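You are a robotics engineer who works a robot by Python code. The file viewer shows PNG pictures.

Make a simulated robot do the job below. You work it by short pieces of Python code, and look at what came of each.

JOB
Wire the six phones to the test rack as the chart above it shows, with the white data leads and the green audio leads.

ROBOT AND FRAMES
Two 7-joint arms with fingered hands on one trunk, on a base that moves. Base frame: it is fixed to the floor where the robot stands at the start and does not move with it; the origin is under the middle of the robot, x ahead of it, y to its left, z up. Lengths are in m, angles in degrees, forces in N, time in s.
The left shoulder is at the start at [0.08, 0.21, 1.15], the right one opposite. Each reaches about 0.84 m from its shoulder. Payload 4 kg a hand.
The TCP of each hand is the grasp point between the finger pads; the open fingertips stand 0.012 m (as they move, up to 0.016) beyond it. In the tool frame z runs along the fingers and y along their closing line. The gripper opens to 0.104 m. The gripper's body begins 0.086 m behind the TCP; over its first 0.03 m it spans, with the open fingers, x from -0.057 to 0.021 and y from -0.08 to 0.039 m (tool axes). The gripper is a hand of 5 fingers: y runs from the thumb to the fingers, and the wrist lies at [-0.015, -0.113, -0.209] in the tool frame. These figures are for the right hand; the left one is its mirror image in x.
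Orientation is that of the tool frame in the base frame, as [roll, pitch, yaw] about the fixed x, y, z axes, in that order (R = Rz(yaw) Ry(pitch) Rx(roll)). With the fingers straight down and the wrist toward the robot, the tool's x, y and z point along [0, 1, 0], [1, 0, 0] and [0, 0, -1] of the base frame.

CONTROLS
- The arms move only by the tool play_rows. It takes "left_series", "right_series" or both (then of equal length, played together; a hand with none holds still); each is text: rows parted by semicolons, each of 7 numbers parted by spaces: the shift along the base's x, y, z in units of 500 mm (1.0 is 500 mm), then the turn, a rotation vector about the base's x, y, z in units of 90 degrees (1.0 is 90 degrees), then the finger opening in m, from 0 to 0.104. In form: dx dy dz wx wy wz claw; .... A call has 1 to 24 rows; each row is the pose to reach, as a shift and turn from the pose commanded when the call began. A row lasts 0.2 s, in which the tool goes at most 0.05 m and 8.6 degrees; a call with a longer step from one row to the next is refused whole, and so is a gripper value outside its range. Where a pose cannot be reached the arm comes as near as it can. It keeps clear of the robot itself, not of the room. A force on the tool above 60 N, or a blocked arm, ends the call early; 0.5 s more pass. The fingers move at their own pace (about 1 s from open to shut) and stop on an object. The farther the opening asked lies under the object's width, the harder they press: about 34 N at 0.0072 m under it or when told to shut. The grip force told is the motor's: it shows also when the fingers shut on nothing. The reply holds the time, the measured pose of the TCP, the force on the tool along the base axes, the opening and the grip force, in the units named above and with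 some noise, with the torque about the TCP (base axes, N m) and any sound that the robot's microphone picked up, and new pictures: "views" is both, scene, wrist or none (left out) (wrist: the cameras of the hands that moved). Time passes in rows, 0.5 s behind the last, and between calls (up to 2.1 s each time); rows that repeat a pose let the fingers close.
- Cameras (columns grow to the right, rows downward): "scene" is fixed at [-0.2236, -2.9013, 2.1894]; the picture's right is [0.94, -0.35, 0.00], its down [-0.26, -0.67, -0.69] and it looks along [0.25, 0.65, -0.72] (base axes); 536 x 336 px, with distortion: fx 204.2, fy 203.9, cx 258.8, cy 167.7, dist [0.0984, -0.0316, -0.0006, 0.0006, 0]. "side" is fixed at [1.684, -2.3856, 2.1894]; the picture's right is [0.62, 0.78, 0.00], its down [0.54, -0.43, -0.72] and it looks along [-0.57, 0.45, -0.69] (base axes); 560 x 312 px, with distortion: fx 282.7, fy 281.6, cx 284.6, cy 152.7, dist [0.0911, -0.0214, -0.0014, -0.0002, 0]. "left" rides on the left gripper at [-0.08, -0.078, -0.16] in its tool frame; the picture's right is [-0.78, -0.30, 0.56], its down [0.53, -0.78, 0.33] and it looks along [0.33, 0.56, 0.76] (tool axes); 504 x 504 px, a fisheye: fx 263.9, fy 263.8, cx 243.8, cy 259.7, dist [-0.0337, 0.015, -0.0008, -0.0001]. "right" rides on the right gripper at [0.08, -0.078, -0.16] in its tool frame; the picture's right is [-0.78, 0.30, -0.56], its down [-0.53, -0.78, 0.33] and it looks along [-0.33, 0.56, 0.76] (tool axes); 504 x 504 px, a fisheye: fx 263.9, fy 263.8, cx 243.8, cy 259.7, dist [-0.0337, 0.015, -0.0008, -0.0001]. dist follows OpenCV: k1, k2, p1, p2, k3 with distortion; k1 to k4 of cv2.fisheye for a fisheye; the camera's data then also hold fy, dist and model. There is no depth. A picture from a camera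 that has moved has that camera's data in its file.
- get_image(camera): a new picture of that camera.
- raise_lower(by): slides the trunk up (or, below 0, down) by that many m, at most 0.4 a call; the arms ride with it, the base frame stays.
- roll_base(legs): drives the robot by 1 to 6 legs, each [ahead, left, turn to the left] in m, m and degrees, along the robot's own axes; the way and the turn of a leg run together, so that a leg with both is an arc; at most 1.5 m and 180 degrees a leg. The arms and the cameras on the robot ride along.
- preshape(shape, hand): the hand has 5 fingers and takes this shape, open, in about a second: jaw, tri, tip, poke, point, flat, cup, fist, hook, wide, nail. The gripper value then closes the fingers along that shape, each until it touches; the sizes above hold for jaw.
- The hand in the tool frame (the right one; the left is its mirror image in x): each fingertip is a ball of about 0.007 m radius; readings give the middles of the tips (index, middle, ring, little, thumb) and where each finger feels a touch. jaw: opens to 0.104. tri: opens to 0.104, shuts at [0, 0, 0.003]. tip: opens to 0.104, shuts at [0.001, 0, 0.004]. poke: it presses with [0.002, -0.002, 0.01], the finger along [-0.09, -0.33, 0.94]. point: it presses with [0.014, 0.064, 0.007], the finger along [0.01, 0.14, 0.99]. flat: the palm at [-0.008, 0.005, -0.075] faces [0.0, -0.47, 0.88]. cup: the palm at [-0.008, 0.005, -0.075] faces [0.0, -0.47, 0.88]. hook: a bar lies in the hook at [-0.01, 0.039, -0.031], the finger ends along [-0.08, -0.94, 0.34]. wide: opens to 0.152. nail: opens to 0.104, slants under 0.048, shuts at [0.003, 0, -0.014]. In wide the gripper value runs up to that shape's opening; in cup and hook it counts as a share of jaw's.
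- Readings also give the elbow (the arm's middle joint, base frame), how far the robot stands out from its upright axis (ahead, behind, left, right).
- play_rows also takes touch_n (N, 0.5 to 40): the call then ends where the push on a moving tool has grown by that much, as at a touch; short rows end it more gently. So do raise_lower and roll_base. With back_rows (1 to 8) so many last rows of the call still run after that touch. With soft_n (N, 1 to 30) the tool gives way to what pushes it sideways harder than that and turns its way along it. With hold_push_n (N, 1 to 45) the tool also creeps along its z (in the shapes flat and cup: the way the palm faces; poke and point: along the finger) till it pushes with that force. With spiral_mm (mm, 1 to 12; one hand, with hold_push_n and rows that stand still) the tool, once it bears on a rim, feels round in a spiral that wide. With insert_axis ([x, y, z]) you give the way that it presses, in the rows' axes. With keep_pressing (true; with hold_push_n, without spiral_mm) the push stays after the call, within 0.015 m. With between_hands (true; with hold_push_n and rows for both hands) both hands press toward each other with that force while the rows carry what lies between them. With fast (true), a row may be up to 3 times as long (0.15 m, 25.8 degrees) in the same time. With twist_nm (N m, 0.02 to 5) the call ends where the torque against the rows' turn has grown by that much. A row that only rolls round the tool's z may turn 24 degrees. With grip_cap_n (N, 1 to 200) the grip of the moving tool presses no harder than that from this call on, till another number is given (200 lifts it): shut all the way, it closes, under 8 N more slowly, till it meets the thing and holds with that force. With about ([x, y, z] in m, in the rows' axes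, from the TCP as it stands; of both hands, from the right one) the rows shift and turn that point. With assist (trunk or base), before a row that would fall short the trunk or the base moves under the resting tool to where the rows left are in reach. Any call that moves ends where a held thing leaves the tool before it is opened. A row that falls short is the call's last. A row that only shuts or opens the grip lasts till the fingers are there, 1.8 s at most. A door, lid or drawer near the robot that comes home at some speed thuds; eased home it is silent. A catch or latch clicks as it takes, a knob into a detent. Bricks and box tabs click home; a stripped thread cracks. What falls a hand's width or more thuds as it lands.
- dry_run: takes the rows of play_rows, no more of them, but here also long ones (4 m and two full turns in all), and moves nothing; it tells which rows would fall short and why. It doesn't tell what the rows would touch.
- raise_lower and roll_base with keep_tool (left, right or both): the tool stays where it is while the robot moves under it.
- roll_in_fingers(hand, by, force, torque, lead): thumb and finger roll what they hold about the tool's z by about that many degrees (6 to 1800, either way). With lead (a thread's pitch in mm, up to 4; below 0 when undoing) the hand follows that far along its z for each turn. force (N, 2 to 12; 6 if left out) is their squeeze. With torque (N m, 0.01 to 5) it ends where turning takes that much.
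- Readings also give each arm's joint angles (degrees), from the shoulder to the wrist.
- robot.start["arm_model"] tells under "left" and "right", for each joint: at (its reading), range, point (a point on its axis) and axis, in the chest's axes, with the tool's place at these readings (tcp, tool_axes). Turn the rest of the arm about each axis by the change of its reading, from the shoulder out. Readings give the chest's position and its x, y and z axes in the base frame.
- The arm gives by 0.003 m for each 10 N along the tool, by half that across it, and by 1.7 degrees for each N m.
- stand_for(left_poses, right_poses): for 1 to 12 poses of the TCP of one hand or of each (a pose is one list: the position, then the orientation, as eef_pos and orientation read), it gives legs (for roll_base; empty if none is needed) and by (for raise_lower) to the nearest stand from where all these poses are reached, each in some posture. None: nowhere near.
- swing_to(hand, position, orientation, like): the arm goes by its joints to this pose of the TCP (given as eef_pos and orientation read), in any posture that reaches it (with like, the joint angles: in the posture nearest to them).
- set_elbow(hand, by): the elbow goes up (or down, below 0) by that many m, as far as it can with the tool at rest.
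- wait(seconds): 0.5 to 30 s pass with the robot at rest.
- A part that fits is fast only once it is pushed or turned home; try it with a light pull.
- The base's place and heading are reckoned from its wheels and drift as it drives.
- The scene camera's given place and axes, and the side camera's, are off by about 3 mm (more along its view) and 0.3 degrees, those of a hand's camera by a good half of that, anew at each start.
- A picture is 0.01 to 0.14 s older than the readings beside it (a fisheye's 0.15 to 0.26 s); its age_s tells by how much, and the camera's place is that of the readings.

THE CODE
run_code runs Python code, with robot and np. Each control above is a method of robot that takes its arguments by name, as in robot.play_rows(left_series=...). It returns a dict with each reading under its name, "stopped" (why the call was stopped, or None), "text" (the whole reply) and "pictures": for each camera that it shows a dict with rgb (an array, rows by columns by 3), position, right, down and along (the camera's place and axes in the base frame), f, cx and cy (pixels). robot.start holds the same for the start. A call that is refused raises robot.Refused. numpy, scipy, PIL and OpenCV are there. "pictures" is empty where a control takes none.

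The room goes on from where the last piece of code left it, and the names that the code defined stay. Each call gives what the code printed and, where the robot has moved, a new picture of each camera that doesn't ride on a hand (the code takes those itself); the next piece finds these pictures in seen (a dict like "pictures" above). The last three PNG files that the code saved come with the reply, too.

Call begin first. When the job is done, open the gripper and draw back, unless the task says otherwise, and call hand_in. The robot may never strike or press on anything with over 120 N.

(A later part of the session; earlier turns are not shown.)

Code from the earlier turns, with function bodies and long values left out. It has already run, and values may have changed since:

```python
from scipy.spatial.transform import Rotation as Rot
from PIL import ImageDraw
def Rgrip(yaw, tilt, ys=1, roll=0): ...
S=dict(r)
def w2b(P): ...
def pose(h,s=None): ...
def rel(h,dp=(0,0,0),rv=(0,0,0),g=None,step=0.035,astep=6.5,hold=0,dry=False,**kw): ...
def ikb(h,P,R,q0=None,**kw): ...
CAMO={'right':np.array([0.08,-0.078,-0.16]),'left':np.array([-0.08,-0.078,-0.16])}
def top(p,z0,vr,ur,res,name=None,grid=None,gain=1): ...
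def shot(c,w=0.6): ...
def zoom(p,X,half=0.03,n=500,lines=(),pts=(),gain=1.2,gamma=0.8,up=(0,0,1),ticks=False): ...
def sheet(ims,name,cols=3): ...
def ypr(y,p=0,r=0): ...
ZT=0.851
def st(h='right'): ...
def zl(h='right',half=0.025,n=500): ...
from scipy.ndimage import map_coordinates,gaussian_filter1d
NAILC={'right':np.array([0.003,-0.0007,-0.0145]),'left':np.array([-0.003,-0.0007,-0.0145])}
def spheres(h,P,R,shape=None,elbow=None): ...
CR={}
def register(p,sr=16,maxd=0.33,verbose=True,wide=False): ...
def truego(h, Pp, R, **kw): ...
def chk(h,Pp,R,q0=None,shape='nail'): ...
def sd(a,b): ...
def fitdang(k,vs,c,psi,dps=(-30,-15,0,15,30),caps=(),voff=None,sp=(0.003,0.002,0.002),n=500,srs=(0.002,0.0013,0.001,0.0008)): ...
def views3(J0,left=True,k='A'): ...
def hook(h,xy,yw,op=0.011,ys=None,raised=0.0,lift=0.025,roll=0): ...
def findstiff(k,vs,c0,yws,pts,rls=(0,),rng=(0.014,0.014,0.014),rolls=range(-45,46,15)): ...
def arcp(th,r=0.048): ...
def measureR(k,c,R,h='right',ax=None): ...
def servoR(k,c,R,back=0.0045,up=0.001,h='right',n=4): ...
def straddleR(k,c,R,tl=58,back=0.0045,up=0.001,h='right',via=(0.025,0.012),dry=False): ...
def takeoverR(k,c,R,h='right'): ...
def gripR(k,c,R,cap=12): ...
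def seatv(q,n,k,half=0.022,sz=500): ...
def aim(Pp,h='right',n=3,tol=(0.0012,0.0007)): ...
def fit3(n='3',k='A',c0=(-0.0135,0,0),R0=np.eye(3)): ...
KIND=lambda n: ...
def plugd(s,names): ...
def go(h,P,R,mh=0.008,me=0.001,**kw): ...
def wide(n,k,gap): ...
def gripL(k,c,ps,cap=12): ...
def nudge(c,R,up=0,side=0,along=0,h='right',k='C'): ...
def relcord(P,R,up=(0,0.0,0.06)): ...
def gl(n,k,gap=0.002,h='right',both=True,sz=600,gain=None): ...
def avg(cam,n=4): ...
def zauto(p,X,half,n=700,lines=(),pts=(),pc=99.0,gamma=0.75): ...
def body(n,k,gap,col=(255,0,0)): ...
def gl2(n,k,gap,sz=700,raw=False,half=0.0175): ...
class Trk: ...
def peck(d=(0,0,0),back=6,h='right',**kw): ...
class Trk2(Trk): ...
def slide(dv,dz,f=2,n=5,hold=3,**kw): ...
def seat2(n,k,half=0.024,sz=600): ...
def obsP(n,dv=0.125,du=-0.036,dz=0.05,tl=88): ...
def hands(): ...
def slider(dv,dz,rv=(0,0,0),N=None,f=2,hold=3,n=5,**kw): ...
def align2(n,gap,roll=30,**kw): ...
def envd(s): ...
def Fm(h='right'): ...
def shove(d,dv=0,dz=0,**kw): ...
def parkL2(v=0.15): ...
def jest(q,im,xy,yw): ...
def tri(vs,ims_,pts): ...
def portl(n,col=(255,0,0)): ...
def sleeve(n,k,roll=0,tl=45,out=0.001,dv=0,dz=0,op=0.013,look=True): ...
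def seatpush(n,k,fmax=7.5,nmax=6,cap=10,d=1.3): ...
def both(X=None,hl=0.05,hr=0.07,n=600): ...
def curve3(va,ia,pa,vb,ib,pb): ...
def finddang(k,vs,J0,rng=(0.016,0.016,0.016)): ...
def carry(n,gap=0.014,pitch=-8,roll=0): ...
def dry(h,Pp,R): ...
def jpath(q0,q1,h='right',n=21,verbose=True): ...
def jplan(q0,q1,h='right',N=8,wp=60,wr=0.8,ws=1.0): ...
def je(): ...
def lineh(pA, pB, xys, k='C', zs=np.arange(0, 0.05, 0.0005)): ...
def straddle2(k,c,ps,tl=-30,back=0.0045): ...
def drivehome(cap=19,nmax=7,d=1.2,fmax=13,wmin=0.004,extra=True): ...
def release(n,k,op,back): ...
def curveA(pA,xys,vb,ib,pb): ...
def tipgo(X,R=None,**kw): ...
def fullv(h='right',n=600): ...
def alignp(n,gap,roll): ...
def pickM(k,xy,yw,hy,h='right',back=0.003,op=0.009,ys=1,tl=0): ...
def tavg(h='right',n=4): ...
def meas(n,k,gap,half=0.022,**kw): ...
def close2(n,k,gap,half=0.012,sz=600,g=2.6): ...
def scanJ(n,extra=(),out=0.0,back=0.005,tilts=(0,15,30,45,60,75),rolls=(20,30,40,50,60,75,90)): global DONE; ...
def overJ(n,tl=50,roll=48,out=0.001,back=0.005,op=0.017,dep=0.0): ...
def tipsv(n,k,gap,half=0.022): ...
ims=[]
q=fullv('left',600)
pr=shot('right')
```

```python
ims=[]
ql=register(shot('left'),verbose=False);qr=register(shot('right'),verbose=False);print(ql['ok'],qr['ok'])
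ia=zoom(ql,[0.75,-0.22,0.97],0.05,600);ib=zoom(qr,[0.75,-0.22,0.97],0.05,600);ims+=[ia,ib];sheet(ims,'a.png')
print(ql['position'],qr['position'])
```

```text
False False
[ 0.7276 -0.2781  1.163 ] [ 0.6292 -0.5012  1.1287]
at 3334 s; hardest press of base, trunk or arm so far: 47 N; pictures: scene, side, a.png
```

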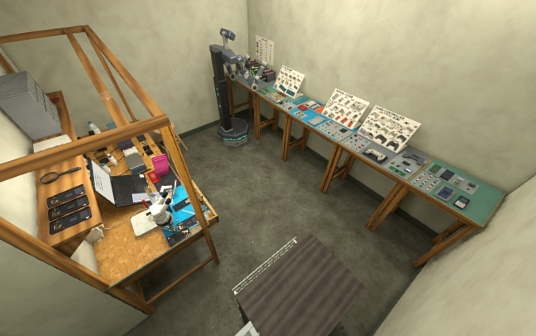

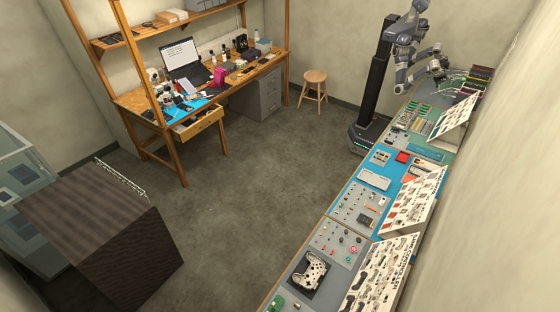

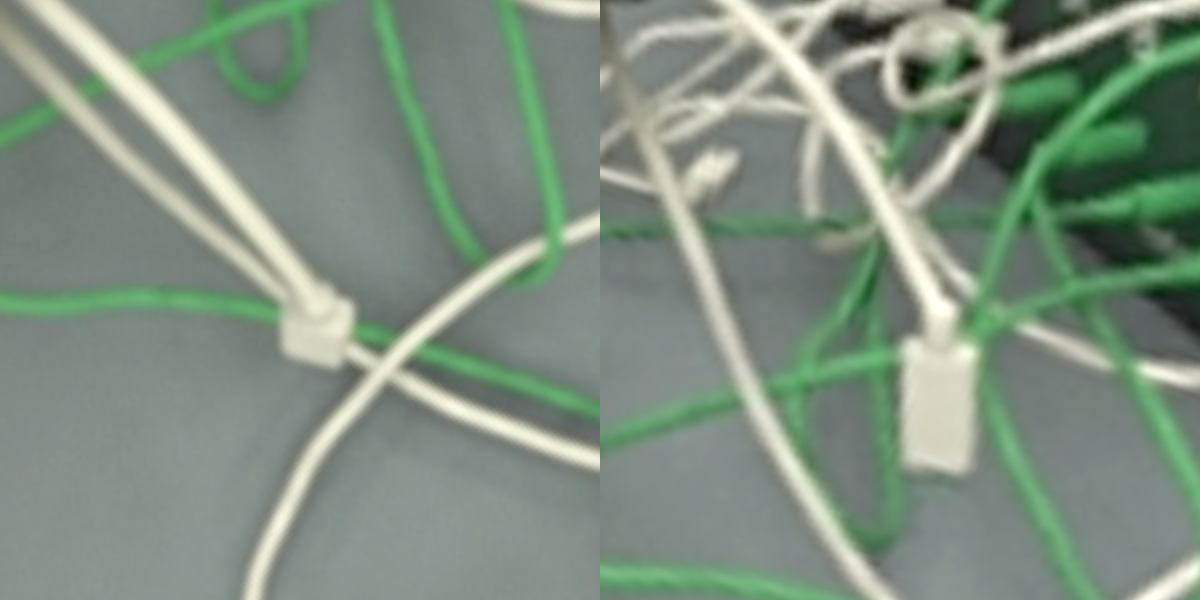

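```python
ims=[]
truego('left',[0.695,-0.165,0.95],Rgrip(110,0,-1),step=0.01,hold=2);print(S['left_joint angles'],w2b(S['left_elbow']));fullv('left',500)
truego('left',[0.688,-0.165,ZT+0.022],Rgrip(110,0,-1),step=0.006,hold=1);q=fullv('left',500)
ims.append(top(q,ZT+0.003,(-0.30,-0.10),(0.60,0.80),0.0004,None,0.02))
sheet(ims,'a.png')
```

```text
[-98.2, 27.9, 57.4, 119.3, -56.4, -101.0, 32.3] [ 0.3788 -0.1115  0.937 ]
at 3340 s; hardest press of base, trunk or arm so far: 47 N; pictures: scene, side, a.png
```

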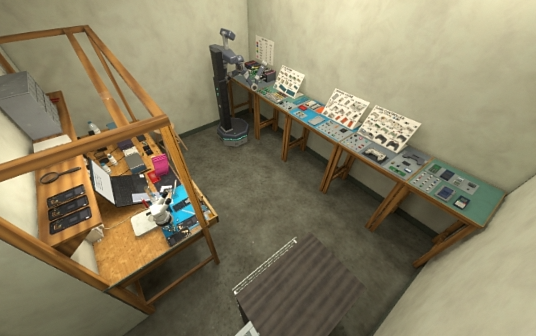

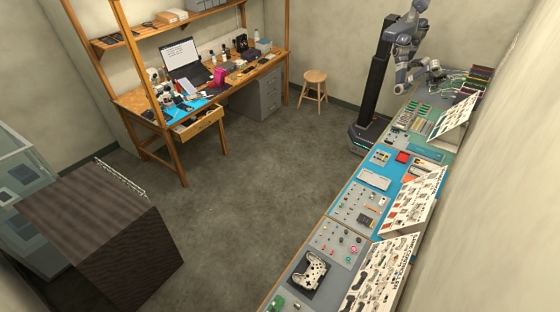

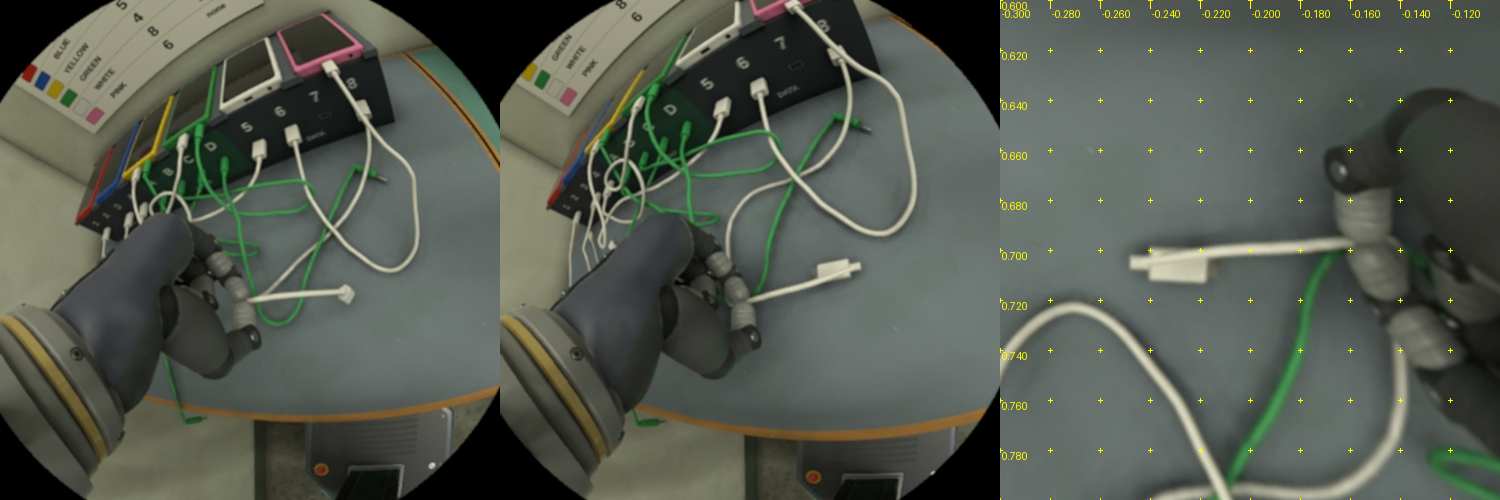

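```python
ims=[]
truego('left',[0.655,-0.16,ZT+0.026],Rgrip(108,0,-1),step=0.006);truego('left',[0.638,-0.145,ZT+0.028],Rgrip(108,0,-1),step=0.006,hold=1);q=fullv('left',500);st('left');print(S['left_joint angles'],w2b(S['left_elbow']))
ims.append(top(q,ZT+0.003,(-0.30,-0.10),(0.60,0.80),0.0004,None,0.02))
sheet(ims,'a.png')
```

```text
p [ 0.6385 -0.1431  0.8671] F [-0.1 -0.5 -0.1] w 0.0 gf 6.0 tips [-0.0039, 0.0047, -0.0135] [-0.0016, -0.0082, -0.0149] touch None
[-91.2, -4.5, 31.6, 123.7, -35.9, -107.9, 63.8] [0.4096 0.0561 0.9089]
at 3344 s; hardest press of base, trunk or arm so far: 47 N; pictures: scene, side, a.png
```

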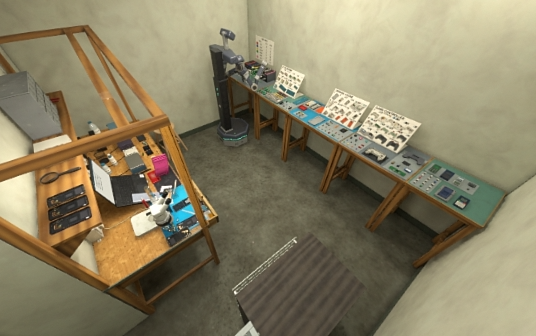

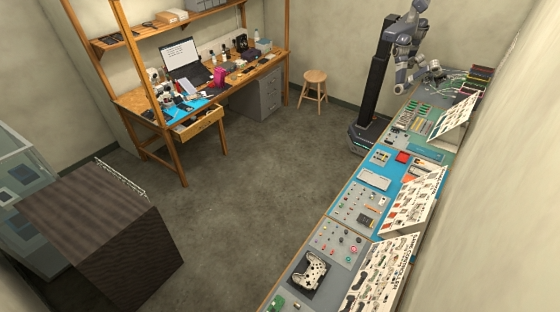

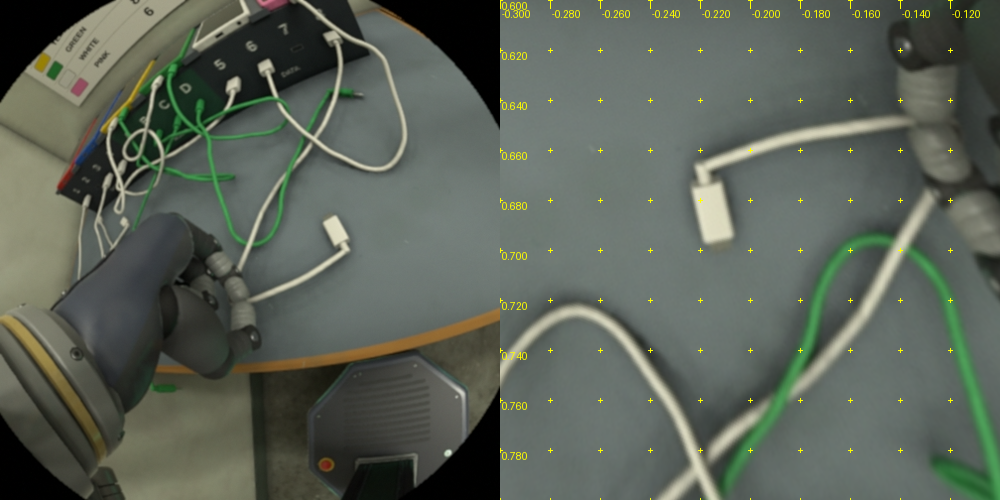

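```python
ims=[]
truego('left',[0.640,-0.145,0.905],Rgrip(108,0,-1),step=0.005);fullv('left',500)
truego('left',[0.645,-0.148,0.945],Rgrip(108,0,-1),step=0.005);fullv('left',500)
truego('left',[0.725,-0.15,1.03],Rgrip(112,0,-1),step=0.007,hold=3);st('left');print(S['left_joint angles'],w2b(S['left_elbow']))
ql=register(shot('left'),verbose=False);qr=register(shot('right'),verbose=False);print(ql['ok'],qr['ok'])
ia=zoom(ql,[0.745,-0.21,0.98],0.05,500);ib=zoom(qr,[0.745,-0.21,0.98],0.05,500);ims+=[ia,ib];sheet(ims,'a.png',2)
print(ql['position'],qr['position'])
```

```text
p [ 0.7254 -0.1488  1.0169] F [ 0.3 -0.1 -0.3] w 0.0 gf 5.7 tips [-0.0039, 0.0047, -0.0135] [-0.0027, -0.0079, -0.0153] touch None
[-84.6, 47.9, 50.0, 118.2, -69.3, -101.6, 13.9] [ 0.4134 -0.1971  0.9978]
False False
[ 0.6821 -0.2483  1.1735] [ 0.6292 -0.5012  1.1287]
at 3354 s; hardest press of base, trunk or arm so far: 47 N; pictures: scene, side, a.png
```

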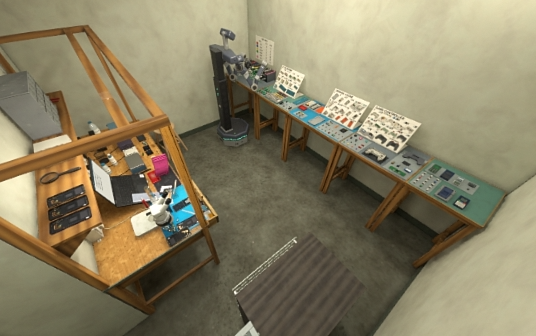

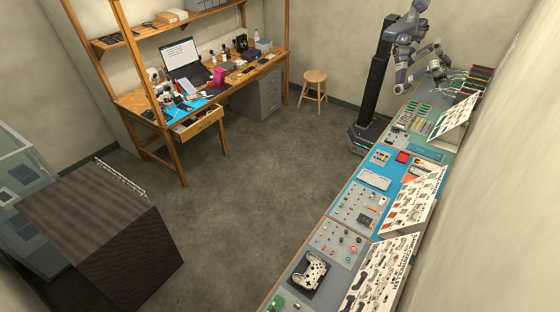

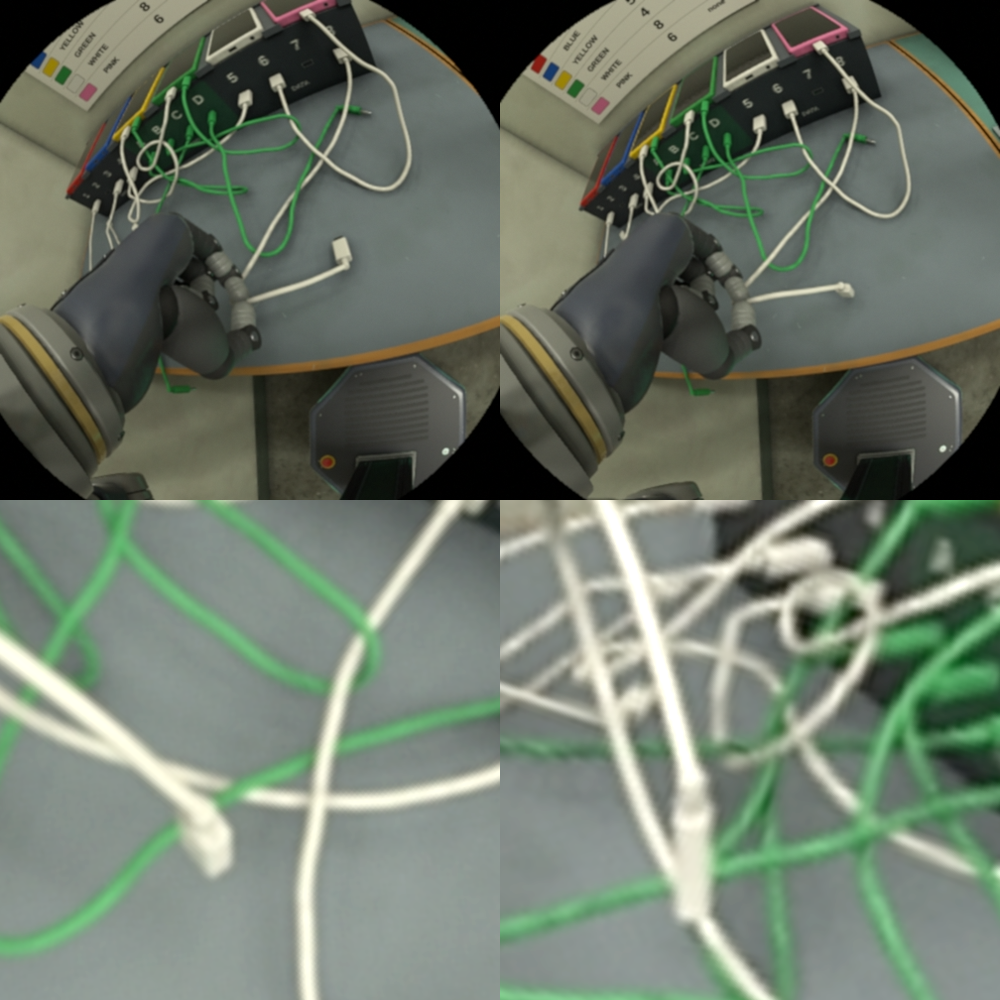

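```python
X=tri([ql,qr],[ia,ib],[(205,312),(193,280)]);print('joint',X)
ps=-23;cp=X-[0,0,0.019];Rt=Rgrip(ps,-30,1);Pp=cp+[0,0,0.0045]
sr,qr_=chk('right',Pp,Rt,np.array(S['right_joint angles'],float))
Pl=pose('left')[0]+pose('left')[1]@NAILC['left']
for y in (112,95):
  for tl in (0,-20,-40):
    for ro in (0,20,-20):
        R=Rgrip(y,tl,-1,ro);P=Pl-R@NAILC['left'];q,e,m,pts=ikb('left',P,R,np.array(S['left_joint angles'],float));s=spheres('left',P,R,elbow=pts[3]);print(y,tl,ro,'d',round(sd(s,sr),3),'m',round(m),'elb',pts[3].round(2))
```

```text
joint [ 0.732  -0.2084  0.9746]
right e 0.0 m 33.2 [ 34.  53. -68.  89.  89. -82. -13.] elb [ 0.59 -0.55  1.02] {}
112 0 0 d 0.032 m 15 elb [ 0.39 -0.23  1.04]
112 0 20 d 0.027 m 23 elb [ 0.42 -0.28  1.19]
112 0 -20 d 0.037 m 15 elb [ 0.42 -0.1   0.93]
112 -20 0 d 0.033 m 17 elb [ 0.39 -0.19  0.99]
112 -20 20 d 0.028 m 24 elb [ 0.42 -0.28  1.2 ]
112 -20 -20 d 0.037 m 14 elb [ 0.42 -0.02  0.91]
112 -40 0 d 0.033 m 9 elb [ 0.42 -0.03  0.91]
112 -40 20 d 0.028 m 16 elb [ 0.44 -0.28  1.2 ]
112 -40 -20 d 0.037 m 8 elb [0.38 0.07 0.92]
95 0 0 d 0.024 m 16 elb [ 0.39 -0.24  1.05]
95 0 20 d 0.019 m 25 elb [ 0.43 -0.28  1.2 ]
95 0 -20 d 0.03 m 17 elb [ 0.43 -0.06  0.92]
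95 -20 0 d 0.024 m 16 elb [ 0.4  -0.26  1.09]
95 -20 20 d 0.02 m 29 elb [ 0.46 -0.28  1.23]
95 -20 -20 d 0.03 m 9 elb [0.41 0.   0.91]
95 -40 0 d 0.025 m 12 elb [ 0.43 -0.18  0.98]
95 -40 20 d 0.02 m 22 elb [ 0.5  -0.27  1.25]
95 -40 -20 d 0.03 m 8 elb [ 0.39 -0.28  1.14]
at 3354 s; hardest press of base, trunk or arm so far: 47 N; pictures: none, as the robot has not moved
```

```python
ims=[]
vs=views3(X,left=False);c,ps=finddang('C',vs,X,(0.008,0.008,0.01));print(c,ps);je();print(hands());sheet(ims,'a.png')
```

```text
reg [False, False]
  search [(68.8, -30), (68.8, -45), (66.5, -15), (62.8, 0)]
  dang [ 0.7338 -0.2114  0.9585] psi -36.7 axis [-0.001  0.002 -1.   ] inl 90 / 113
[ 0.7338 -0.2114  0.9585] -36.727633404082916
  q [  26.   29.  -34.  112.   50. -105.  -25.] elb [ 0.521 -0.475  0.937] w 0.0298 0.0
0.067
at 3360 s; hardest press of base, trunk or arm so far: 47 N; pictures: scene, side, a.png
```

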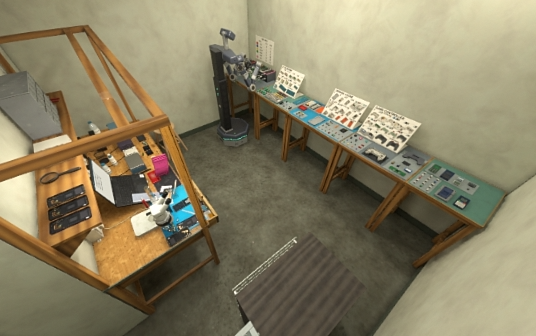

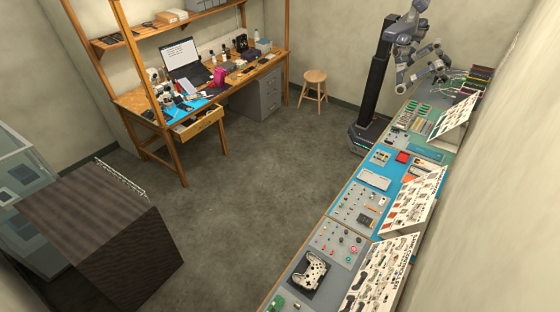

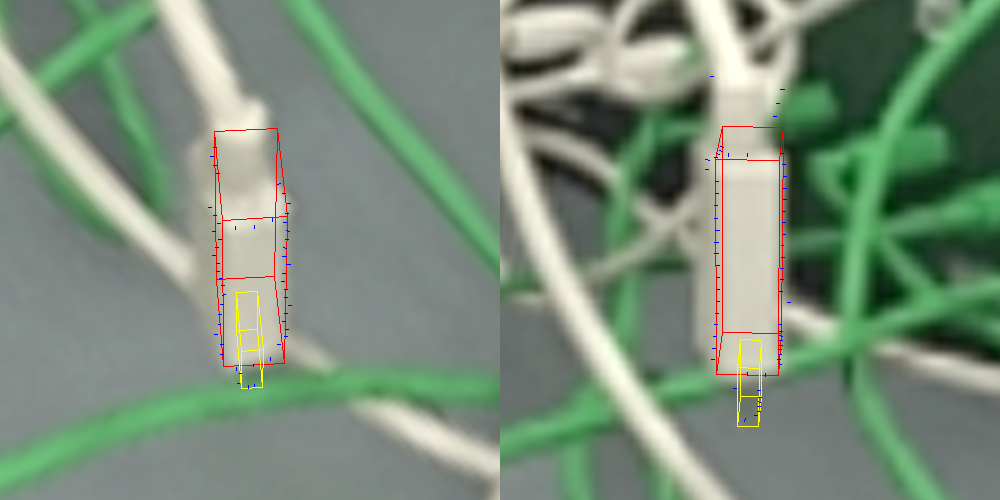

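```python
ims=[]
c,ps=fitdang('C',vs,c+[-0.0009,0.0006,-0.001],-24,(0,))
sheet(ims,'a.png')
```

```text
  dang [ 0.7322 -0.2109  0.9593] psi -19.1 axis [-0.017 -0.003 -1.   ] inl 87 / 106
at 3360 s; hardest press of base, trunk or arm so far: 47 N; pictures: a.png
```

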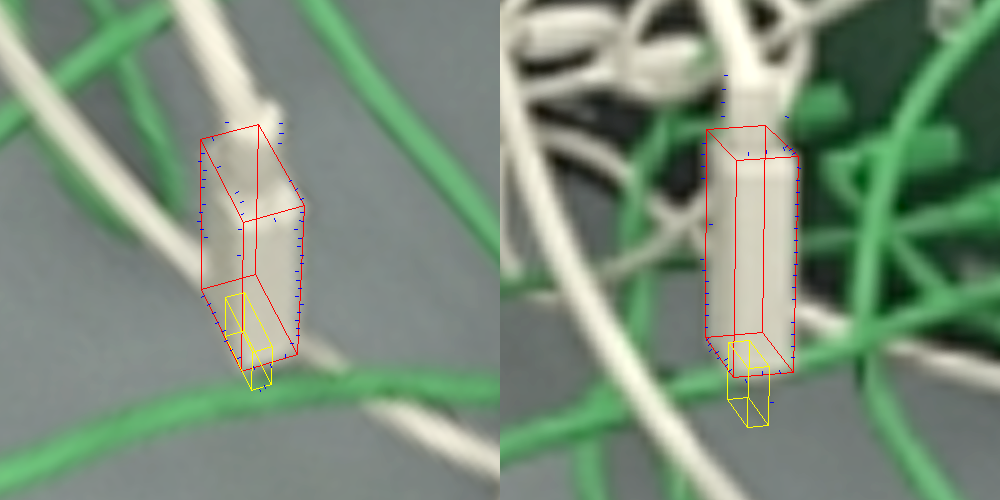

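```python
ims=[]
ps=-20;c=c+[0,0,-0.0007]
p=straddle2('C',c,ps);je();print(p['ok']);ql=shot('left');ims.append(zoom(ql,c,0.03,600));sheet(ims,'a.png')
```

```text
p [ 0.7319 -0.212   0.9468] F [ 0.  -0.2 -0.1] w 0.0188 gf 0.1 tips [0.0026, 0.0162, -0.0143] [0.0024, -0.0157, -0.0161] touch None
  hands 0.036
  q [  19.   40.  -39.   88.   73. -101.  -18.] elb [ 0.574 -0.475  0.967] w 0.0184 0.1
False
at 3366 s; hardest press of base, trunk or arm so far: 47 N; pictures: scene, side, a.png
```

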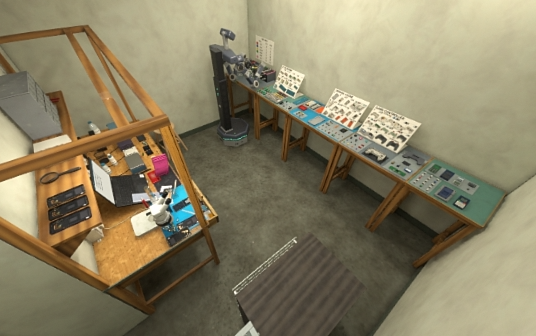

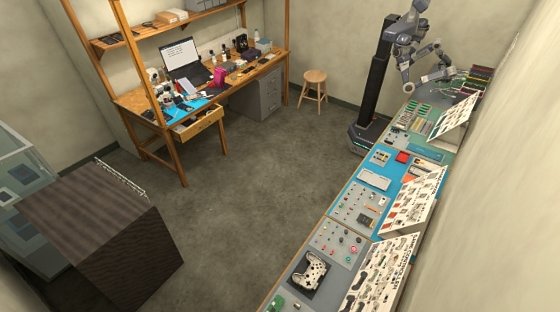

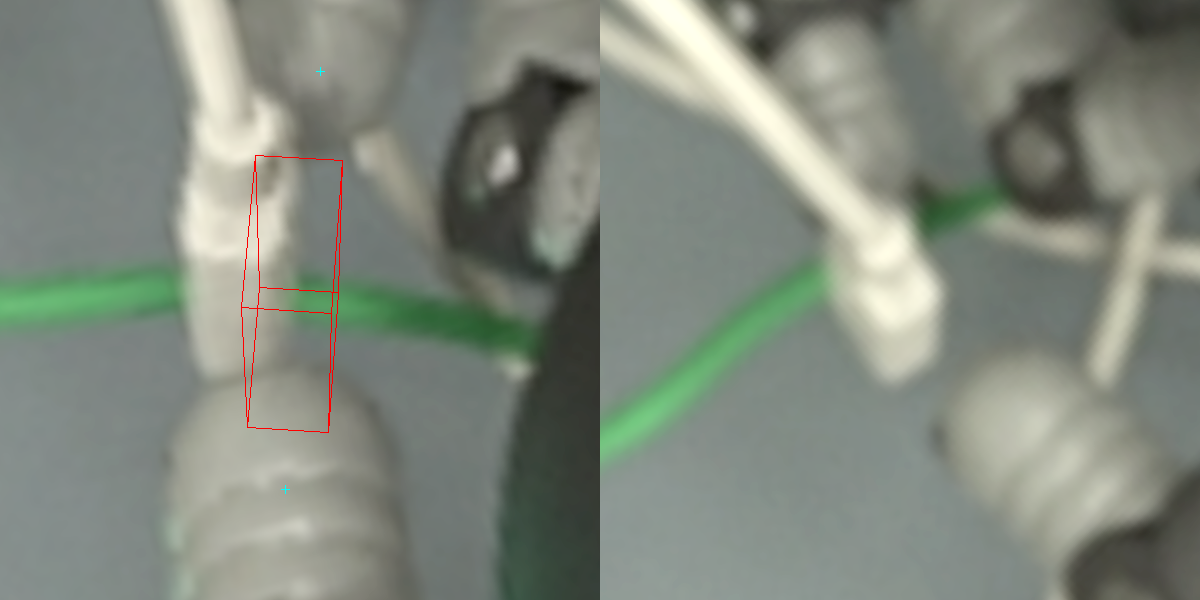

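```python
ims=[]
R_=ypr(ps,90,0);p=nudge(c,R_,up=-3.6,side=1.6,along=-0.7);ql=shot('left');ims.append(zoom(ql,c,0.03,600));sheet(ims,'a.png');st()
```

```text
p [ 0.7291 -0.2095  0.9478] F [ 0.2 -0.4 -0.1] w 0.0184 gf 0.0 tips [0.0026, 0.0162, -0.0143] [0.0029, -0.0173, -0.0149] touch None
at 3368 s; hardest press of base, trunk or arm so far: 47 N; pictures: scene, side, a.png
```

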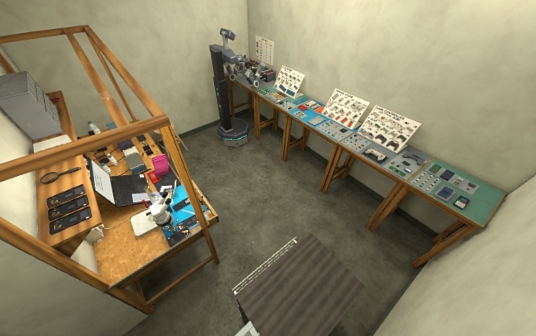

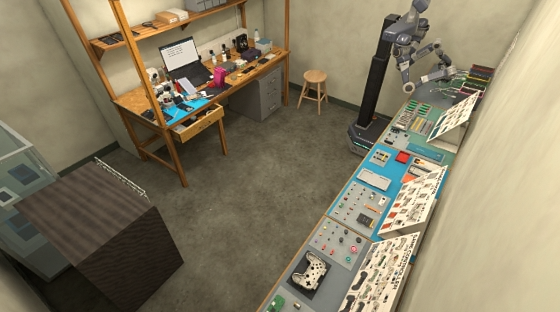

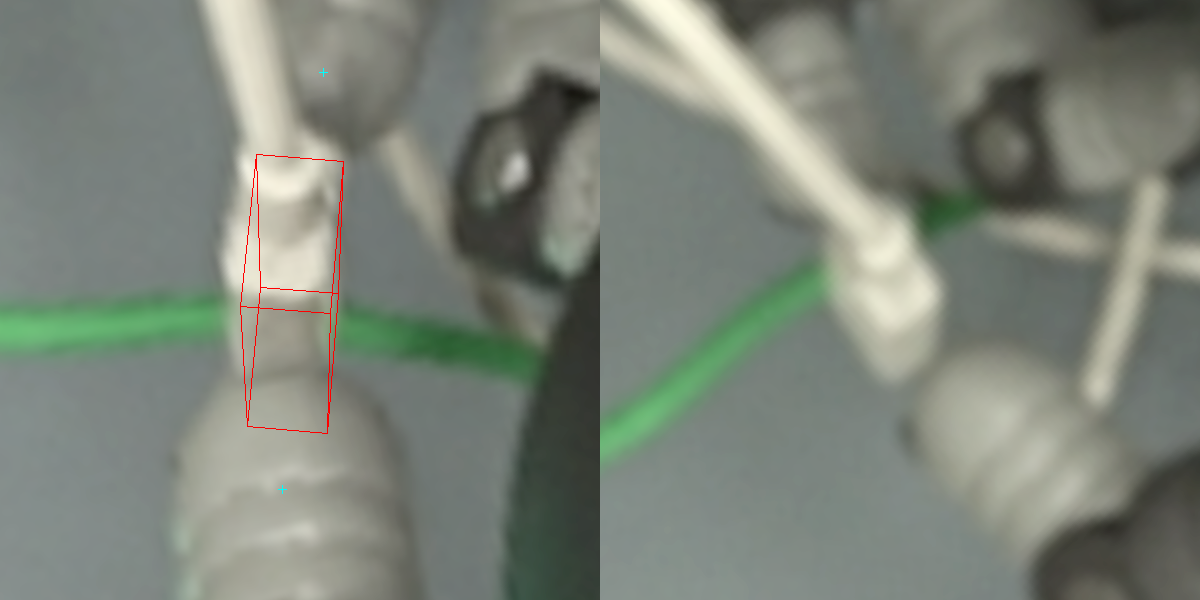

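```python
ims=[]
p=nudge(c,R_,up=-0.9,side=0.3);ql=shot('left');ims.append(zoom(ql,c,0.03,600));sheet(ims,'a.png');st()
```

```text
p [ 0.7291 -0.2089  0.9494] F [-0.1  0.2 -0.2] w 0.0184 gf 0.1 tips [0.0026, 0.0162, -0.0143] [0.0029, -0.0173, -0.0149] touch None
at 3370 s; hardest press of base, trunk or arm so far: 47 N; pictures: scene, side, a.png
```

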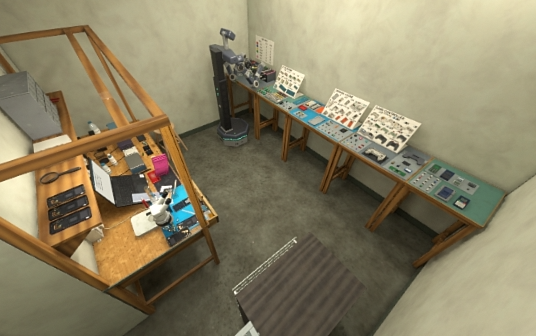

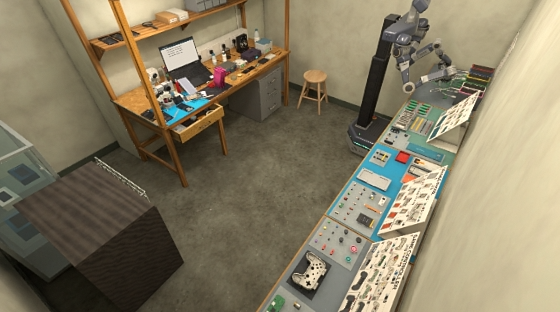

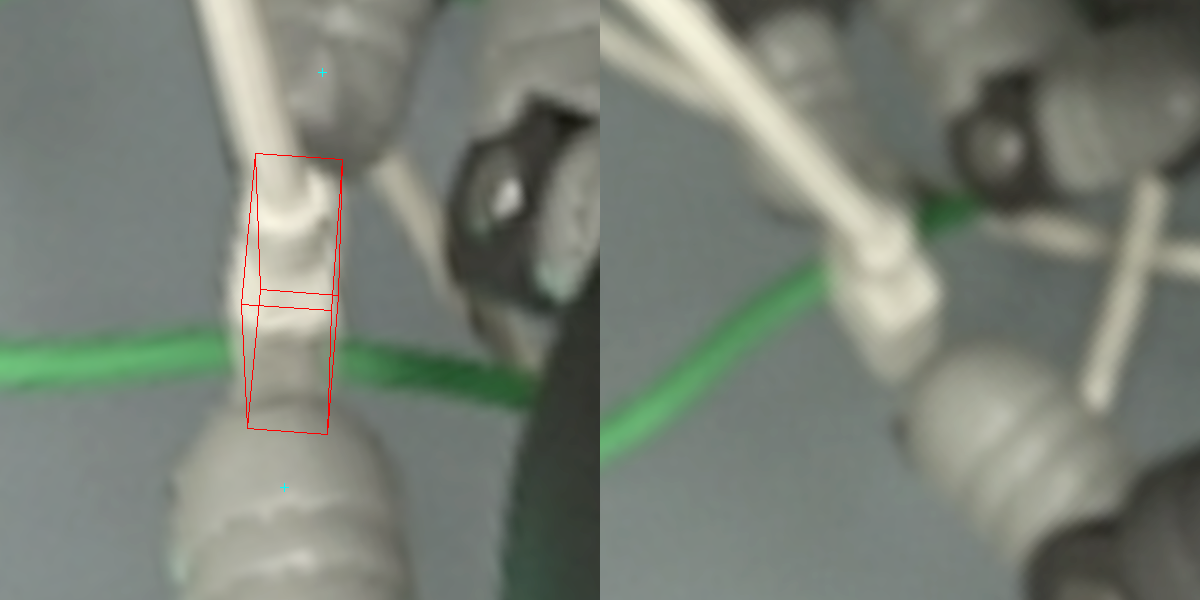

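```python
ims=[]
p=nudge(c,R_,up=-0.5,along=0.3);st()
sheet(ims,'a.png')
```

```text
p [ 0.7276 -0.2102  0.948 ] F [-0.2 -0.3 -0.3] w 0.0184 gf 0.0 tips [0.0026, 0.0162, -0.0143] [0.0029, -0.0173, -0.0149] touch None
at 3371 s; hardest press of base, trunk or arm so far: 47 N; pictures: scene, side, a.png
```

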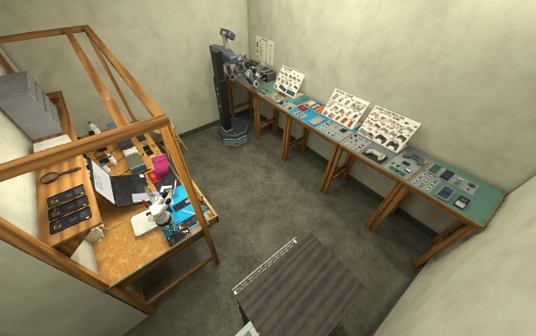

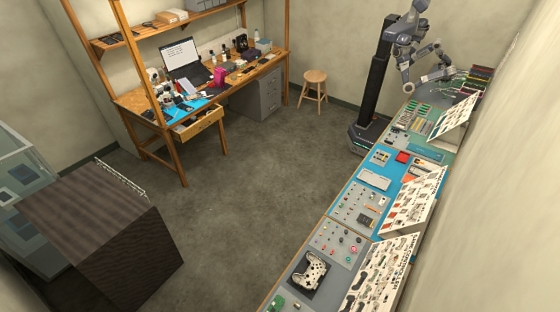

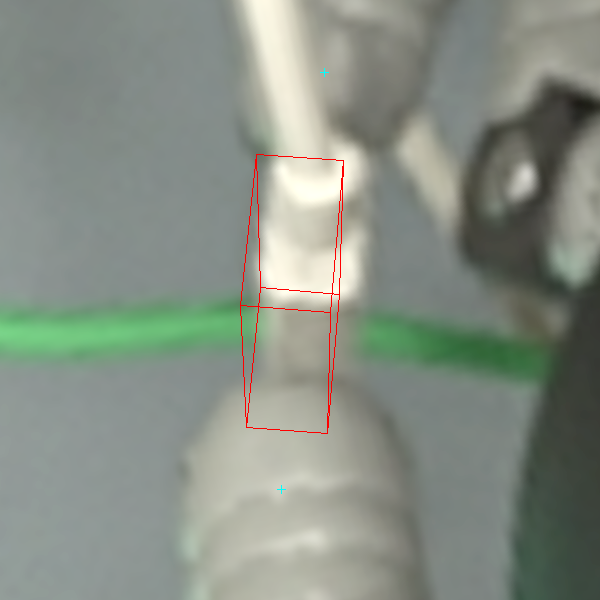

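```python
ims=[]
p=nudge(c,R_,up=0.6);st()
sheet(ims,'a.png')
```

```text
p [ 0.7276 -0.2102  0.9479] F [ 0.2 -0.1 -0.4] w 0.0184 gf 0.2 tips [0.0026, 0.0162, -0.0143] [0.0029, -0.0173, -0.0149] touch None
at 3373 s; hardest press of base, trunk or arm so far: 47 N; pictures: scene, side, a.png
```

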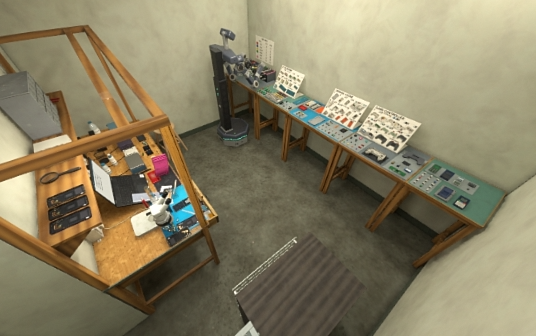

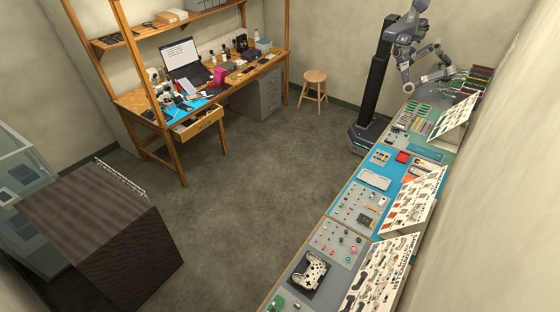

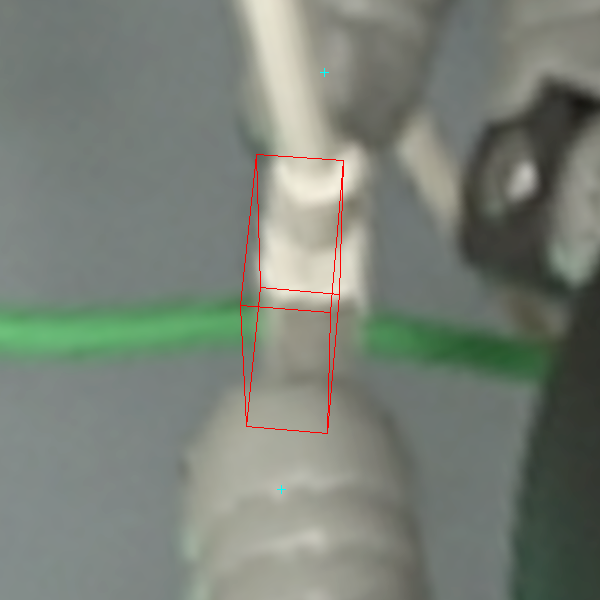

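```python
ims=[]
p=nudge(c,R_,up=0.5);st()
sheet(ims,'a.png')
```

```text
p [ 0.7301 -0.2108  0.9481] F [0.1 0.1 0.1] w 0.0184 gf 0.1 tips [0.0026, 0.0162, -0.0143] [0.0029, -0.0173, -0.0149] touch None
at 3374 s; hardest press of base, trunk or arm so far: 47 N; pictures: scene, side, a.png
```

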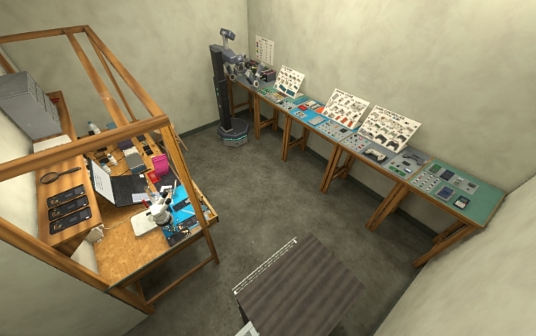

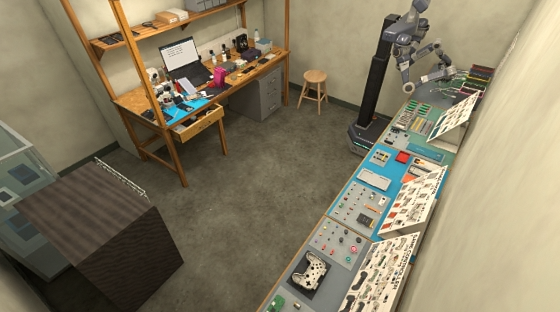

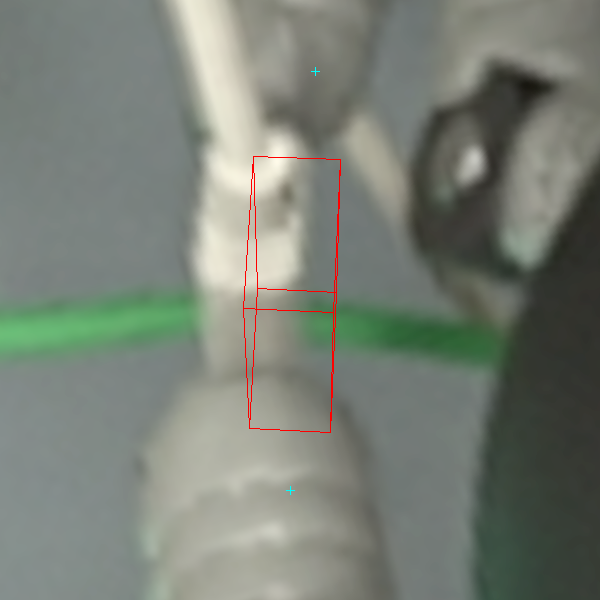

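```python
def camtool(p,h='right'):
    C=np.array([p['right'],p['down'],p['along']]).T;R=C@CR[h].T;return np.array(p['position'])-R@CAMO[h],R
def nview(k='C',tl=-30,back=0.0045,col='w',show=True):
    p=shot('right',0.6);P,Rt=camtool(p);Q=Rt@Rgrip(0,tl,1).T;R=Q@ypr(0,90,0);X=P+Rt@NAILC['right']+R[:,0]*back
    a=np.array(zoom(p,X,0.022,600,gain=1.0,gamma=1,up=Q[:,2])).astype(float)
    ch=a.mean(2) if col=='w' else a[...,1]-(a[...,0]+a[...,2])/2
    pr=gaussian_filter1d(ch[235:275].mean(0),3);g=np.gradient(pr);xs=np.arange(200,400);w0=(100,118) if k=='C' else (115,135)
    sc=[(g[x-w//2]-g[x+w//2],x,w) for x in xs for w in range(w0[0],w0[1],2)];s,xp,wp=max(sc)
    ch=a.mean(2) if col=='w' else a[...,0]
    pr=gaussian_filter1d(ch[470:500].mean(0),3);g=np.abs(np.gradient(pr));s2,xt,wt=max((g[x-w//2]+g[x+w//2],x,w) for x in range(240,350) for w in range(220,246,2))
    im=zoom(p,X,0.022,600,gain=1.15,up=Q[:,2]);d=ImageDraw.Draw(im)
    for x in (xp-wp/2,xp+wp/2): d.line([(x,225),(x,285)],fill=(255,0,0))
    for x in (xt-wt/2,xt+wt/2): d.line([(x,465),(x,505)],fill=(0,255,255))
    if show: ims.append(im)
    print('  plug',xp,wp,'thumb',xt,wt,'rel',xp-xt);return xp-xt,im
ims=[]
for i in range(6):
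    e,im=nview()
    if -5<=e<=4: break
    rel('right',R_[:,2]*(e+0.5)*0.0733e-3*0.6,hold=2)
ims=ims[-3:];sheet(ims,'a.png')
```

```text
plug 273 102 thumb 283 230 rel -10
  plug 275 102 thumb 284 234 rel -9
  plug 285 100 thumb 282 230 rel 3
at 3377 s; hardest press of base, trunk or arm so far: 47 N; pictures: scene, side, a.png
```

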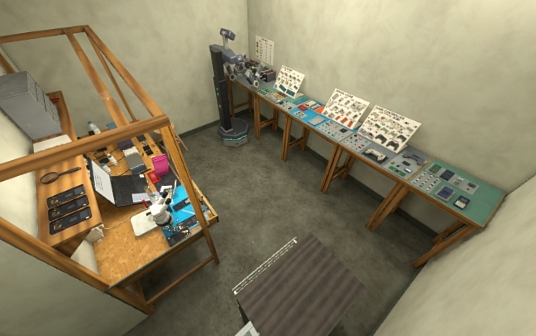

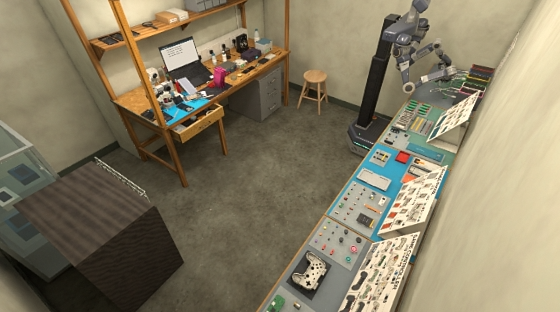

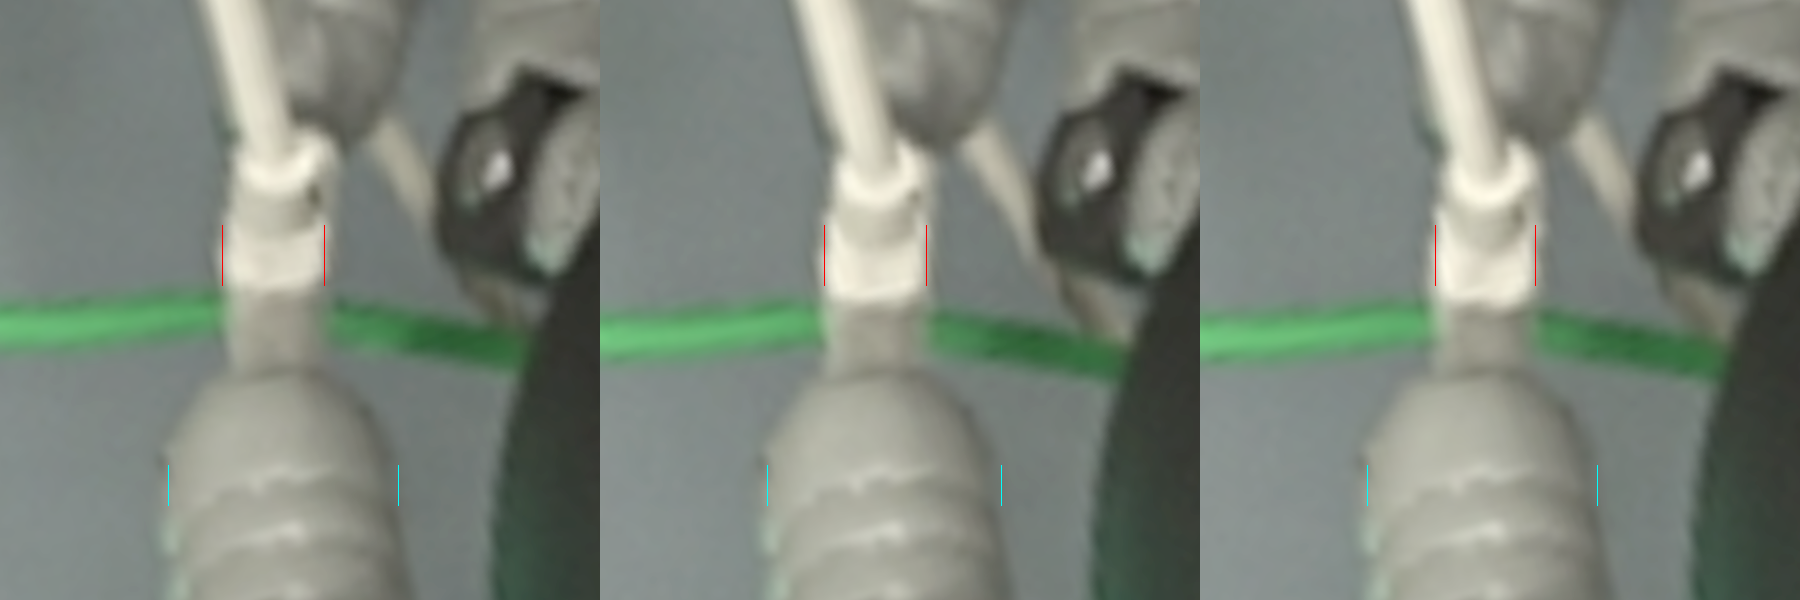

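```python
ims=[]
gripL('C',c,ps,10);T=tavg(n=2);e,im=nview();ql=shot('left');ims.append(zoom(ql,c,0.03,600));sheet(ims,'a.png')
p=shot('right');Pc_,Rc_=camtool(p);print(((Pc_-p['tool'][0])@p['tool'][1]*1e3).round(1),np.degrees(Rot.from_matrix(p['tool'][1].T@Rc_).as_rotvec()).round(2))
```

```text
p [ 0.7288 -0.2088  0.9486] F [ 0. -0. -0.] w 0.0084 gf 4.7 tips [0.0025, 0.0111, -0.0138] [0.0031, -0.0132, -0.016] touch [[0.002, 0.0049, -0.0133], None, None, None, [0.0026, -0.0079, -0.015]]
  p [ 0.7288 -0.2088  0.9486] F [ 0.3  0.2 -0. ] w 0.0084 gf 9.8 tips [0.0049, 0.0103, -0.0128] [0.0031, -0.0132, -0.016] touch [[0.0019, 0.0047, -0.0114], None, None, None, [0.001, -0.0064, -0.012]]
  in tool [ 1.9 -1.2 -9.7]
  contacts mm [[2.3, 5.4, -10.8], [1.0, -7.0, -12.0]] w 8.3 gf 10.2
  plug 283 100 thumb 295 244 rel -12
[ 0.  -1.3 -1.6] [ 0.1  -0.02 -0.02]
at 3383 s; hardest press of base, trunk or arm so far: 47 N; pictures: scene, side, a.png
```

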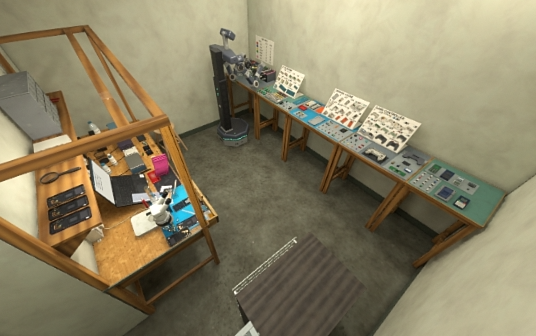

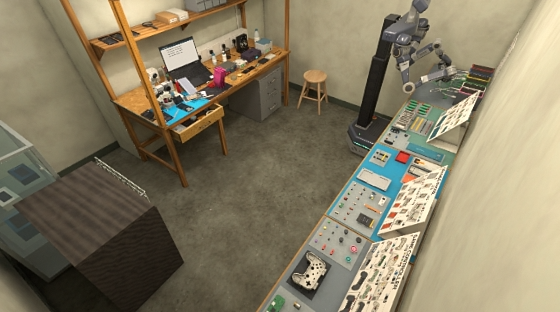

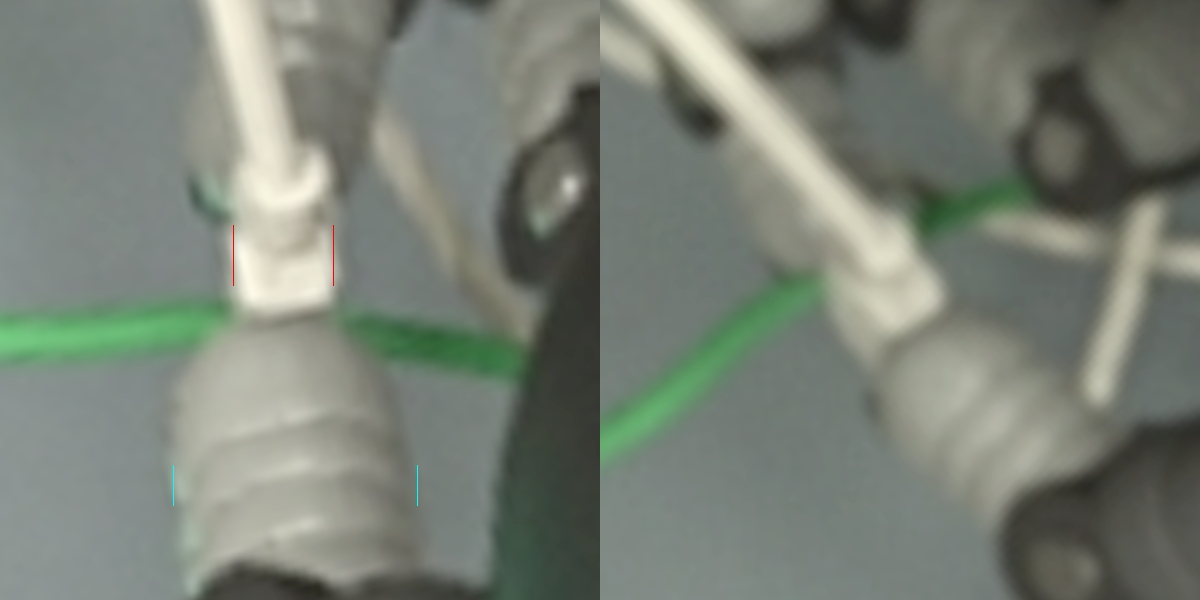

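```python
ims=[]
rel('left',g=0.05,hold=3);st()
P,R=pose('left');go('left',P+[0,0.02,0.04],R,step=0.015);st();fullv('left',500)
go('left',np.array([0.76,-0.03,1.08]),Rgrip(70,20,-1),g=0.022);print(S['left_joint angles'],w2b(S['left_elbow']))
go('left',np.array([0.86,-0.02,1.10]),Rgrip(10,65,-1));print(S['left_joint angles'],w2b(S['left_elbow']));st();zl('right',0.04)
sheet(ims,'a.png')
```

```text
p [ 0.7288 -0.2088  0.9486] F [ 0.1  0.1 -0. ] w 0.0075 gf 10.1 tips [0.0042, 0.0106, -0.0129] [0.0035, -0.0128, -0.015] touch [[0.0017, 0.0055, -0.0113], None, None, None, [0.0019, -0.0078, -0.0122]]
  p [ 0.7287 -0.2089  0.9485] F [0.1 1.1 1. ] w 0.0075 gf 9.9 tips [0.0042, 0.0106, -0.0129] [0.0035, -0.0128, -0.015] touch [[0.0027, 0.0047, -0.0118], None, None, None, [0.0021, -0.0068, -0.012]]
[-63.7, 67.5, 52.6, 126.5, -60.7, -101.4, -66.3] [ 0.5193 -0.2345  1.0798]
[-43.9, 51.4, 67.9, 124.8, 11.5, -103.9, -129.6] [ 0.5704 -0.1589  1.0169]
  p [ 0.7288 -0.2084  0.9485] F [-0.2  0.2  0.2] w 0.0075 gf 9.7 tips [0.0042, 0.0106, -0.0129] [0.0035, -0.0128, -0.015] touch [[0.0019, 0.0056, -0.0114], None, None, None, [0.0024, -0.007, -0.0124]]
at 3393 s; hardest press of base, trunk or arm so far: 47 N; pictures: scene, side, a.png
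```

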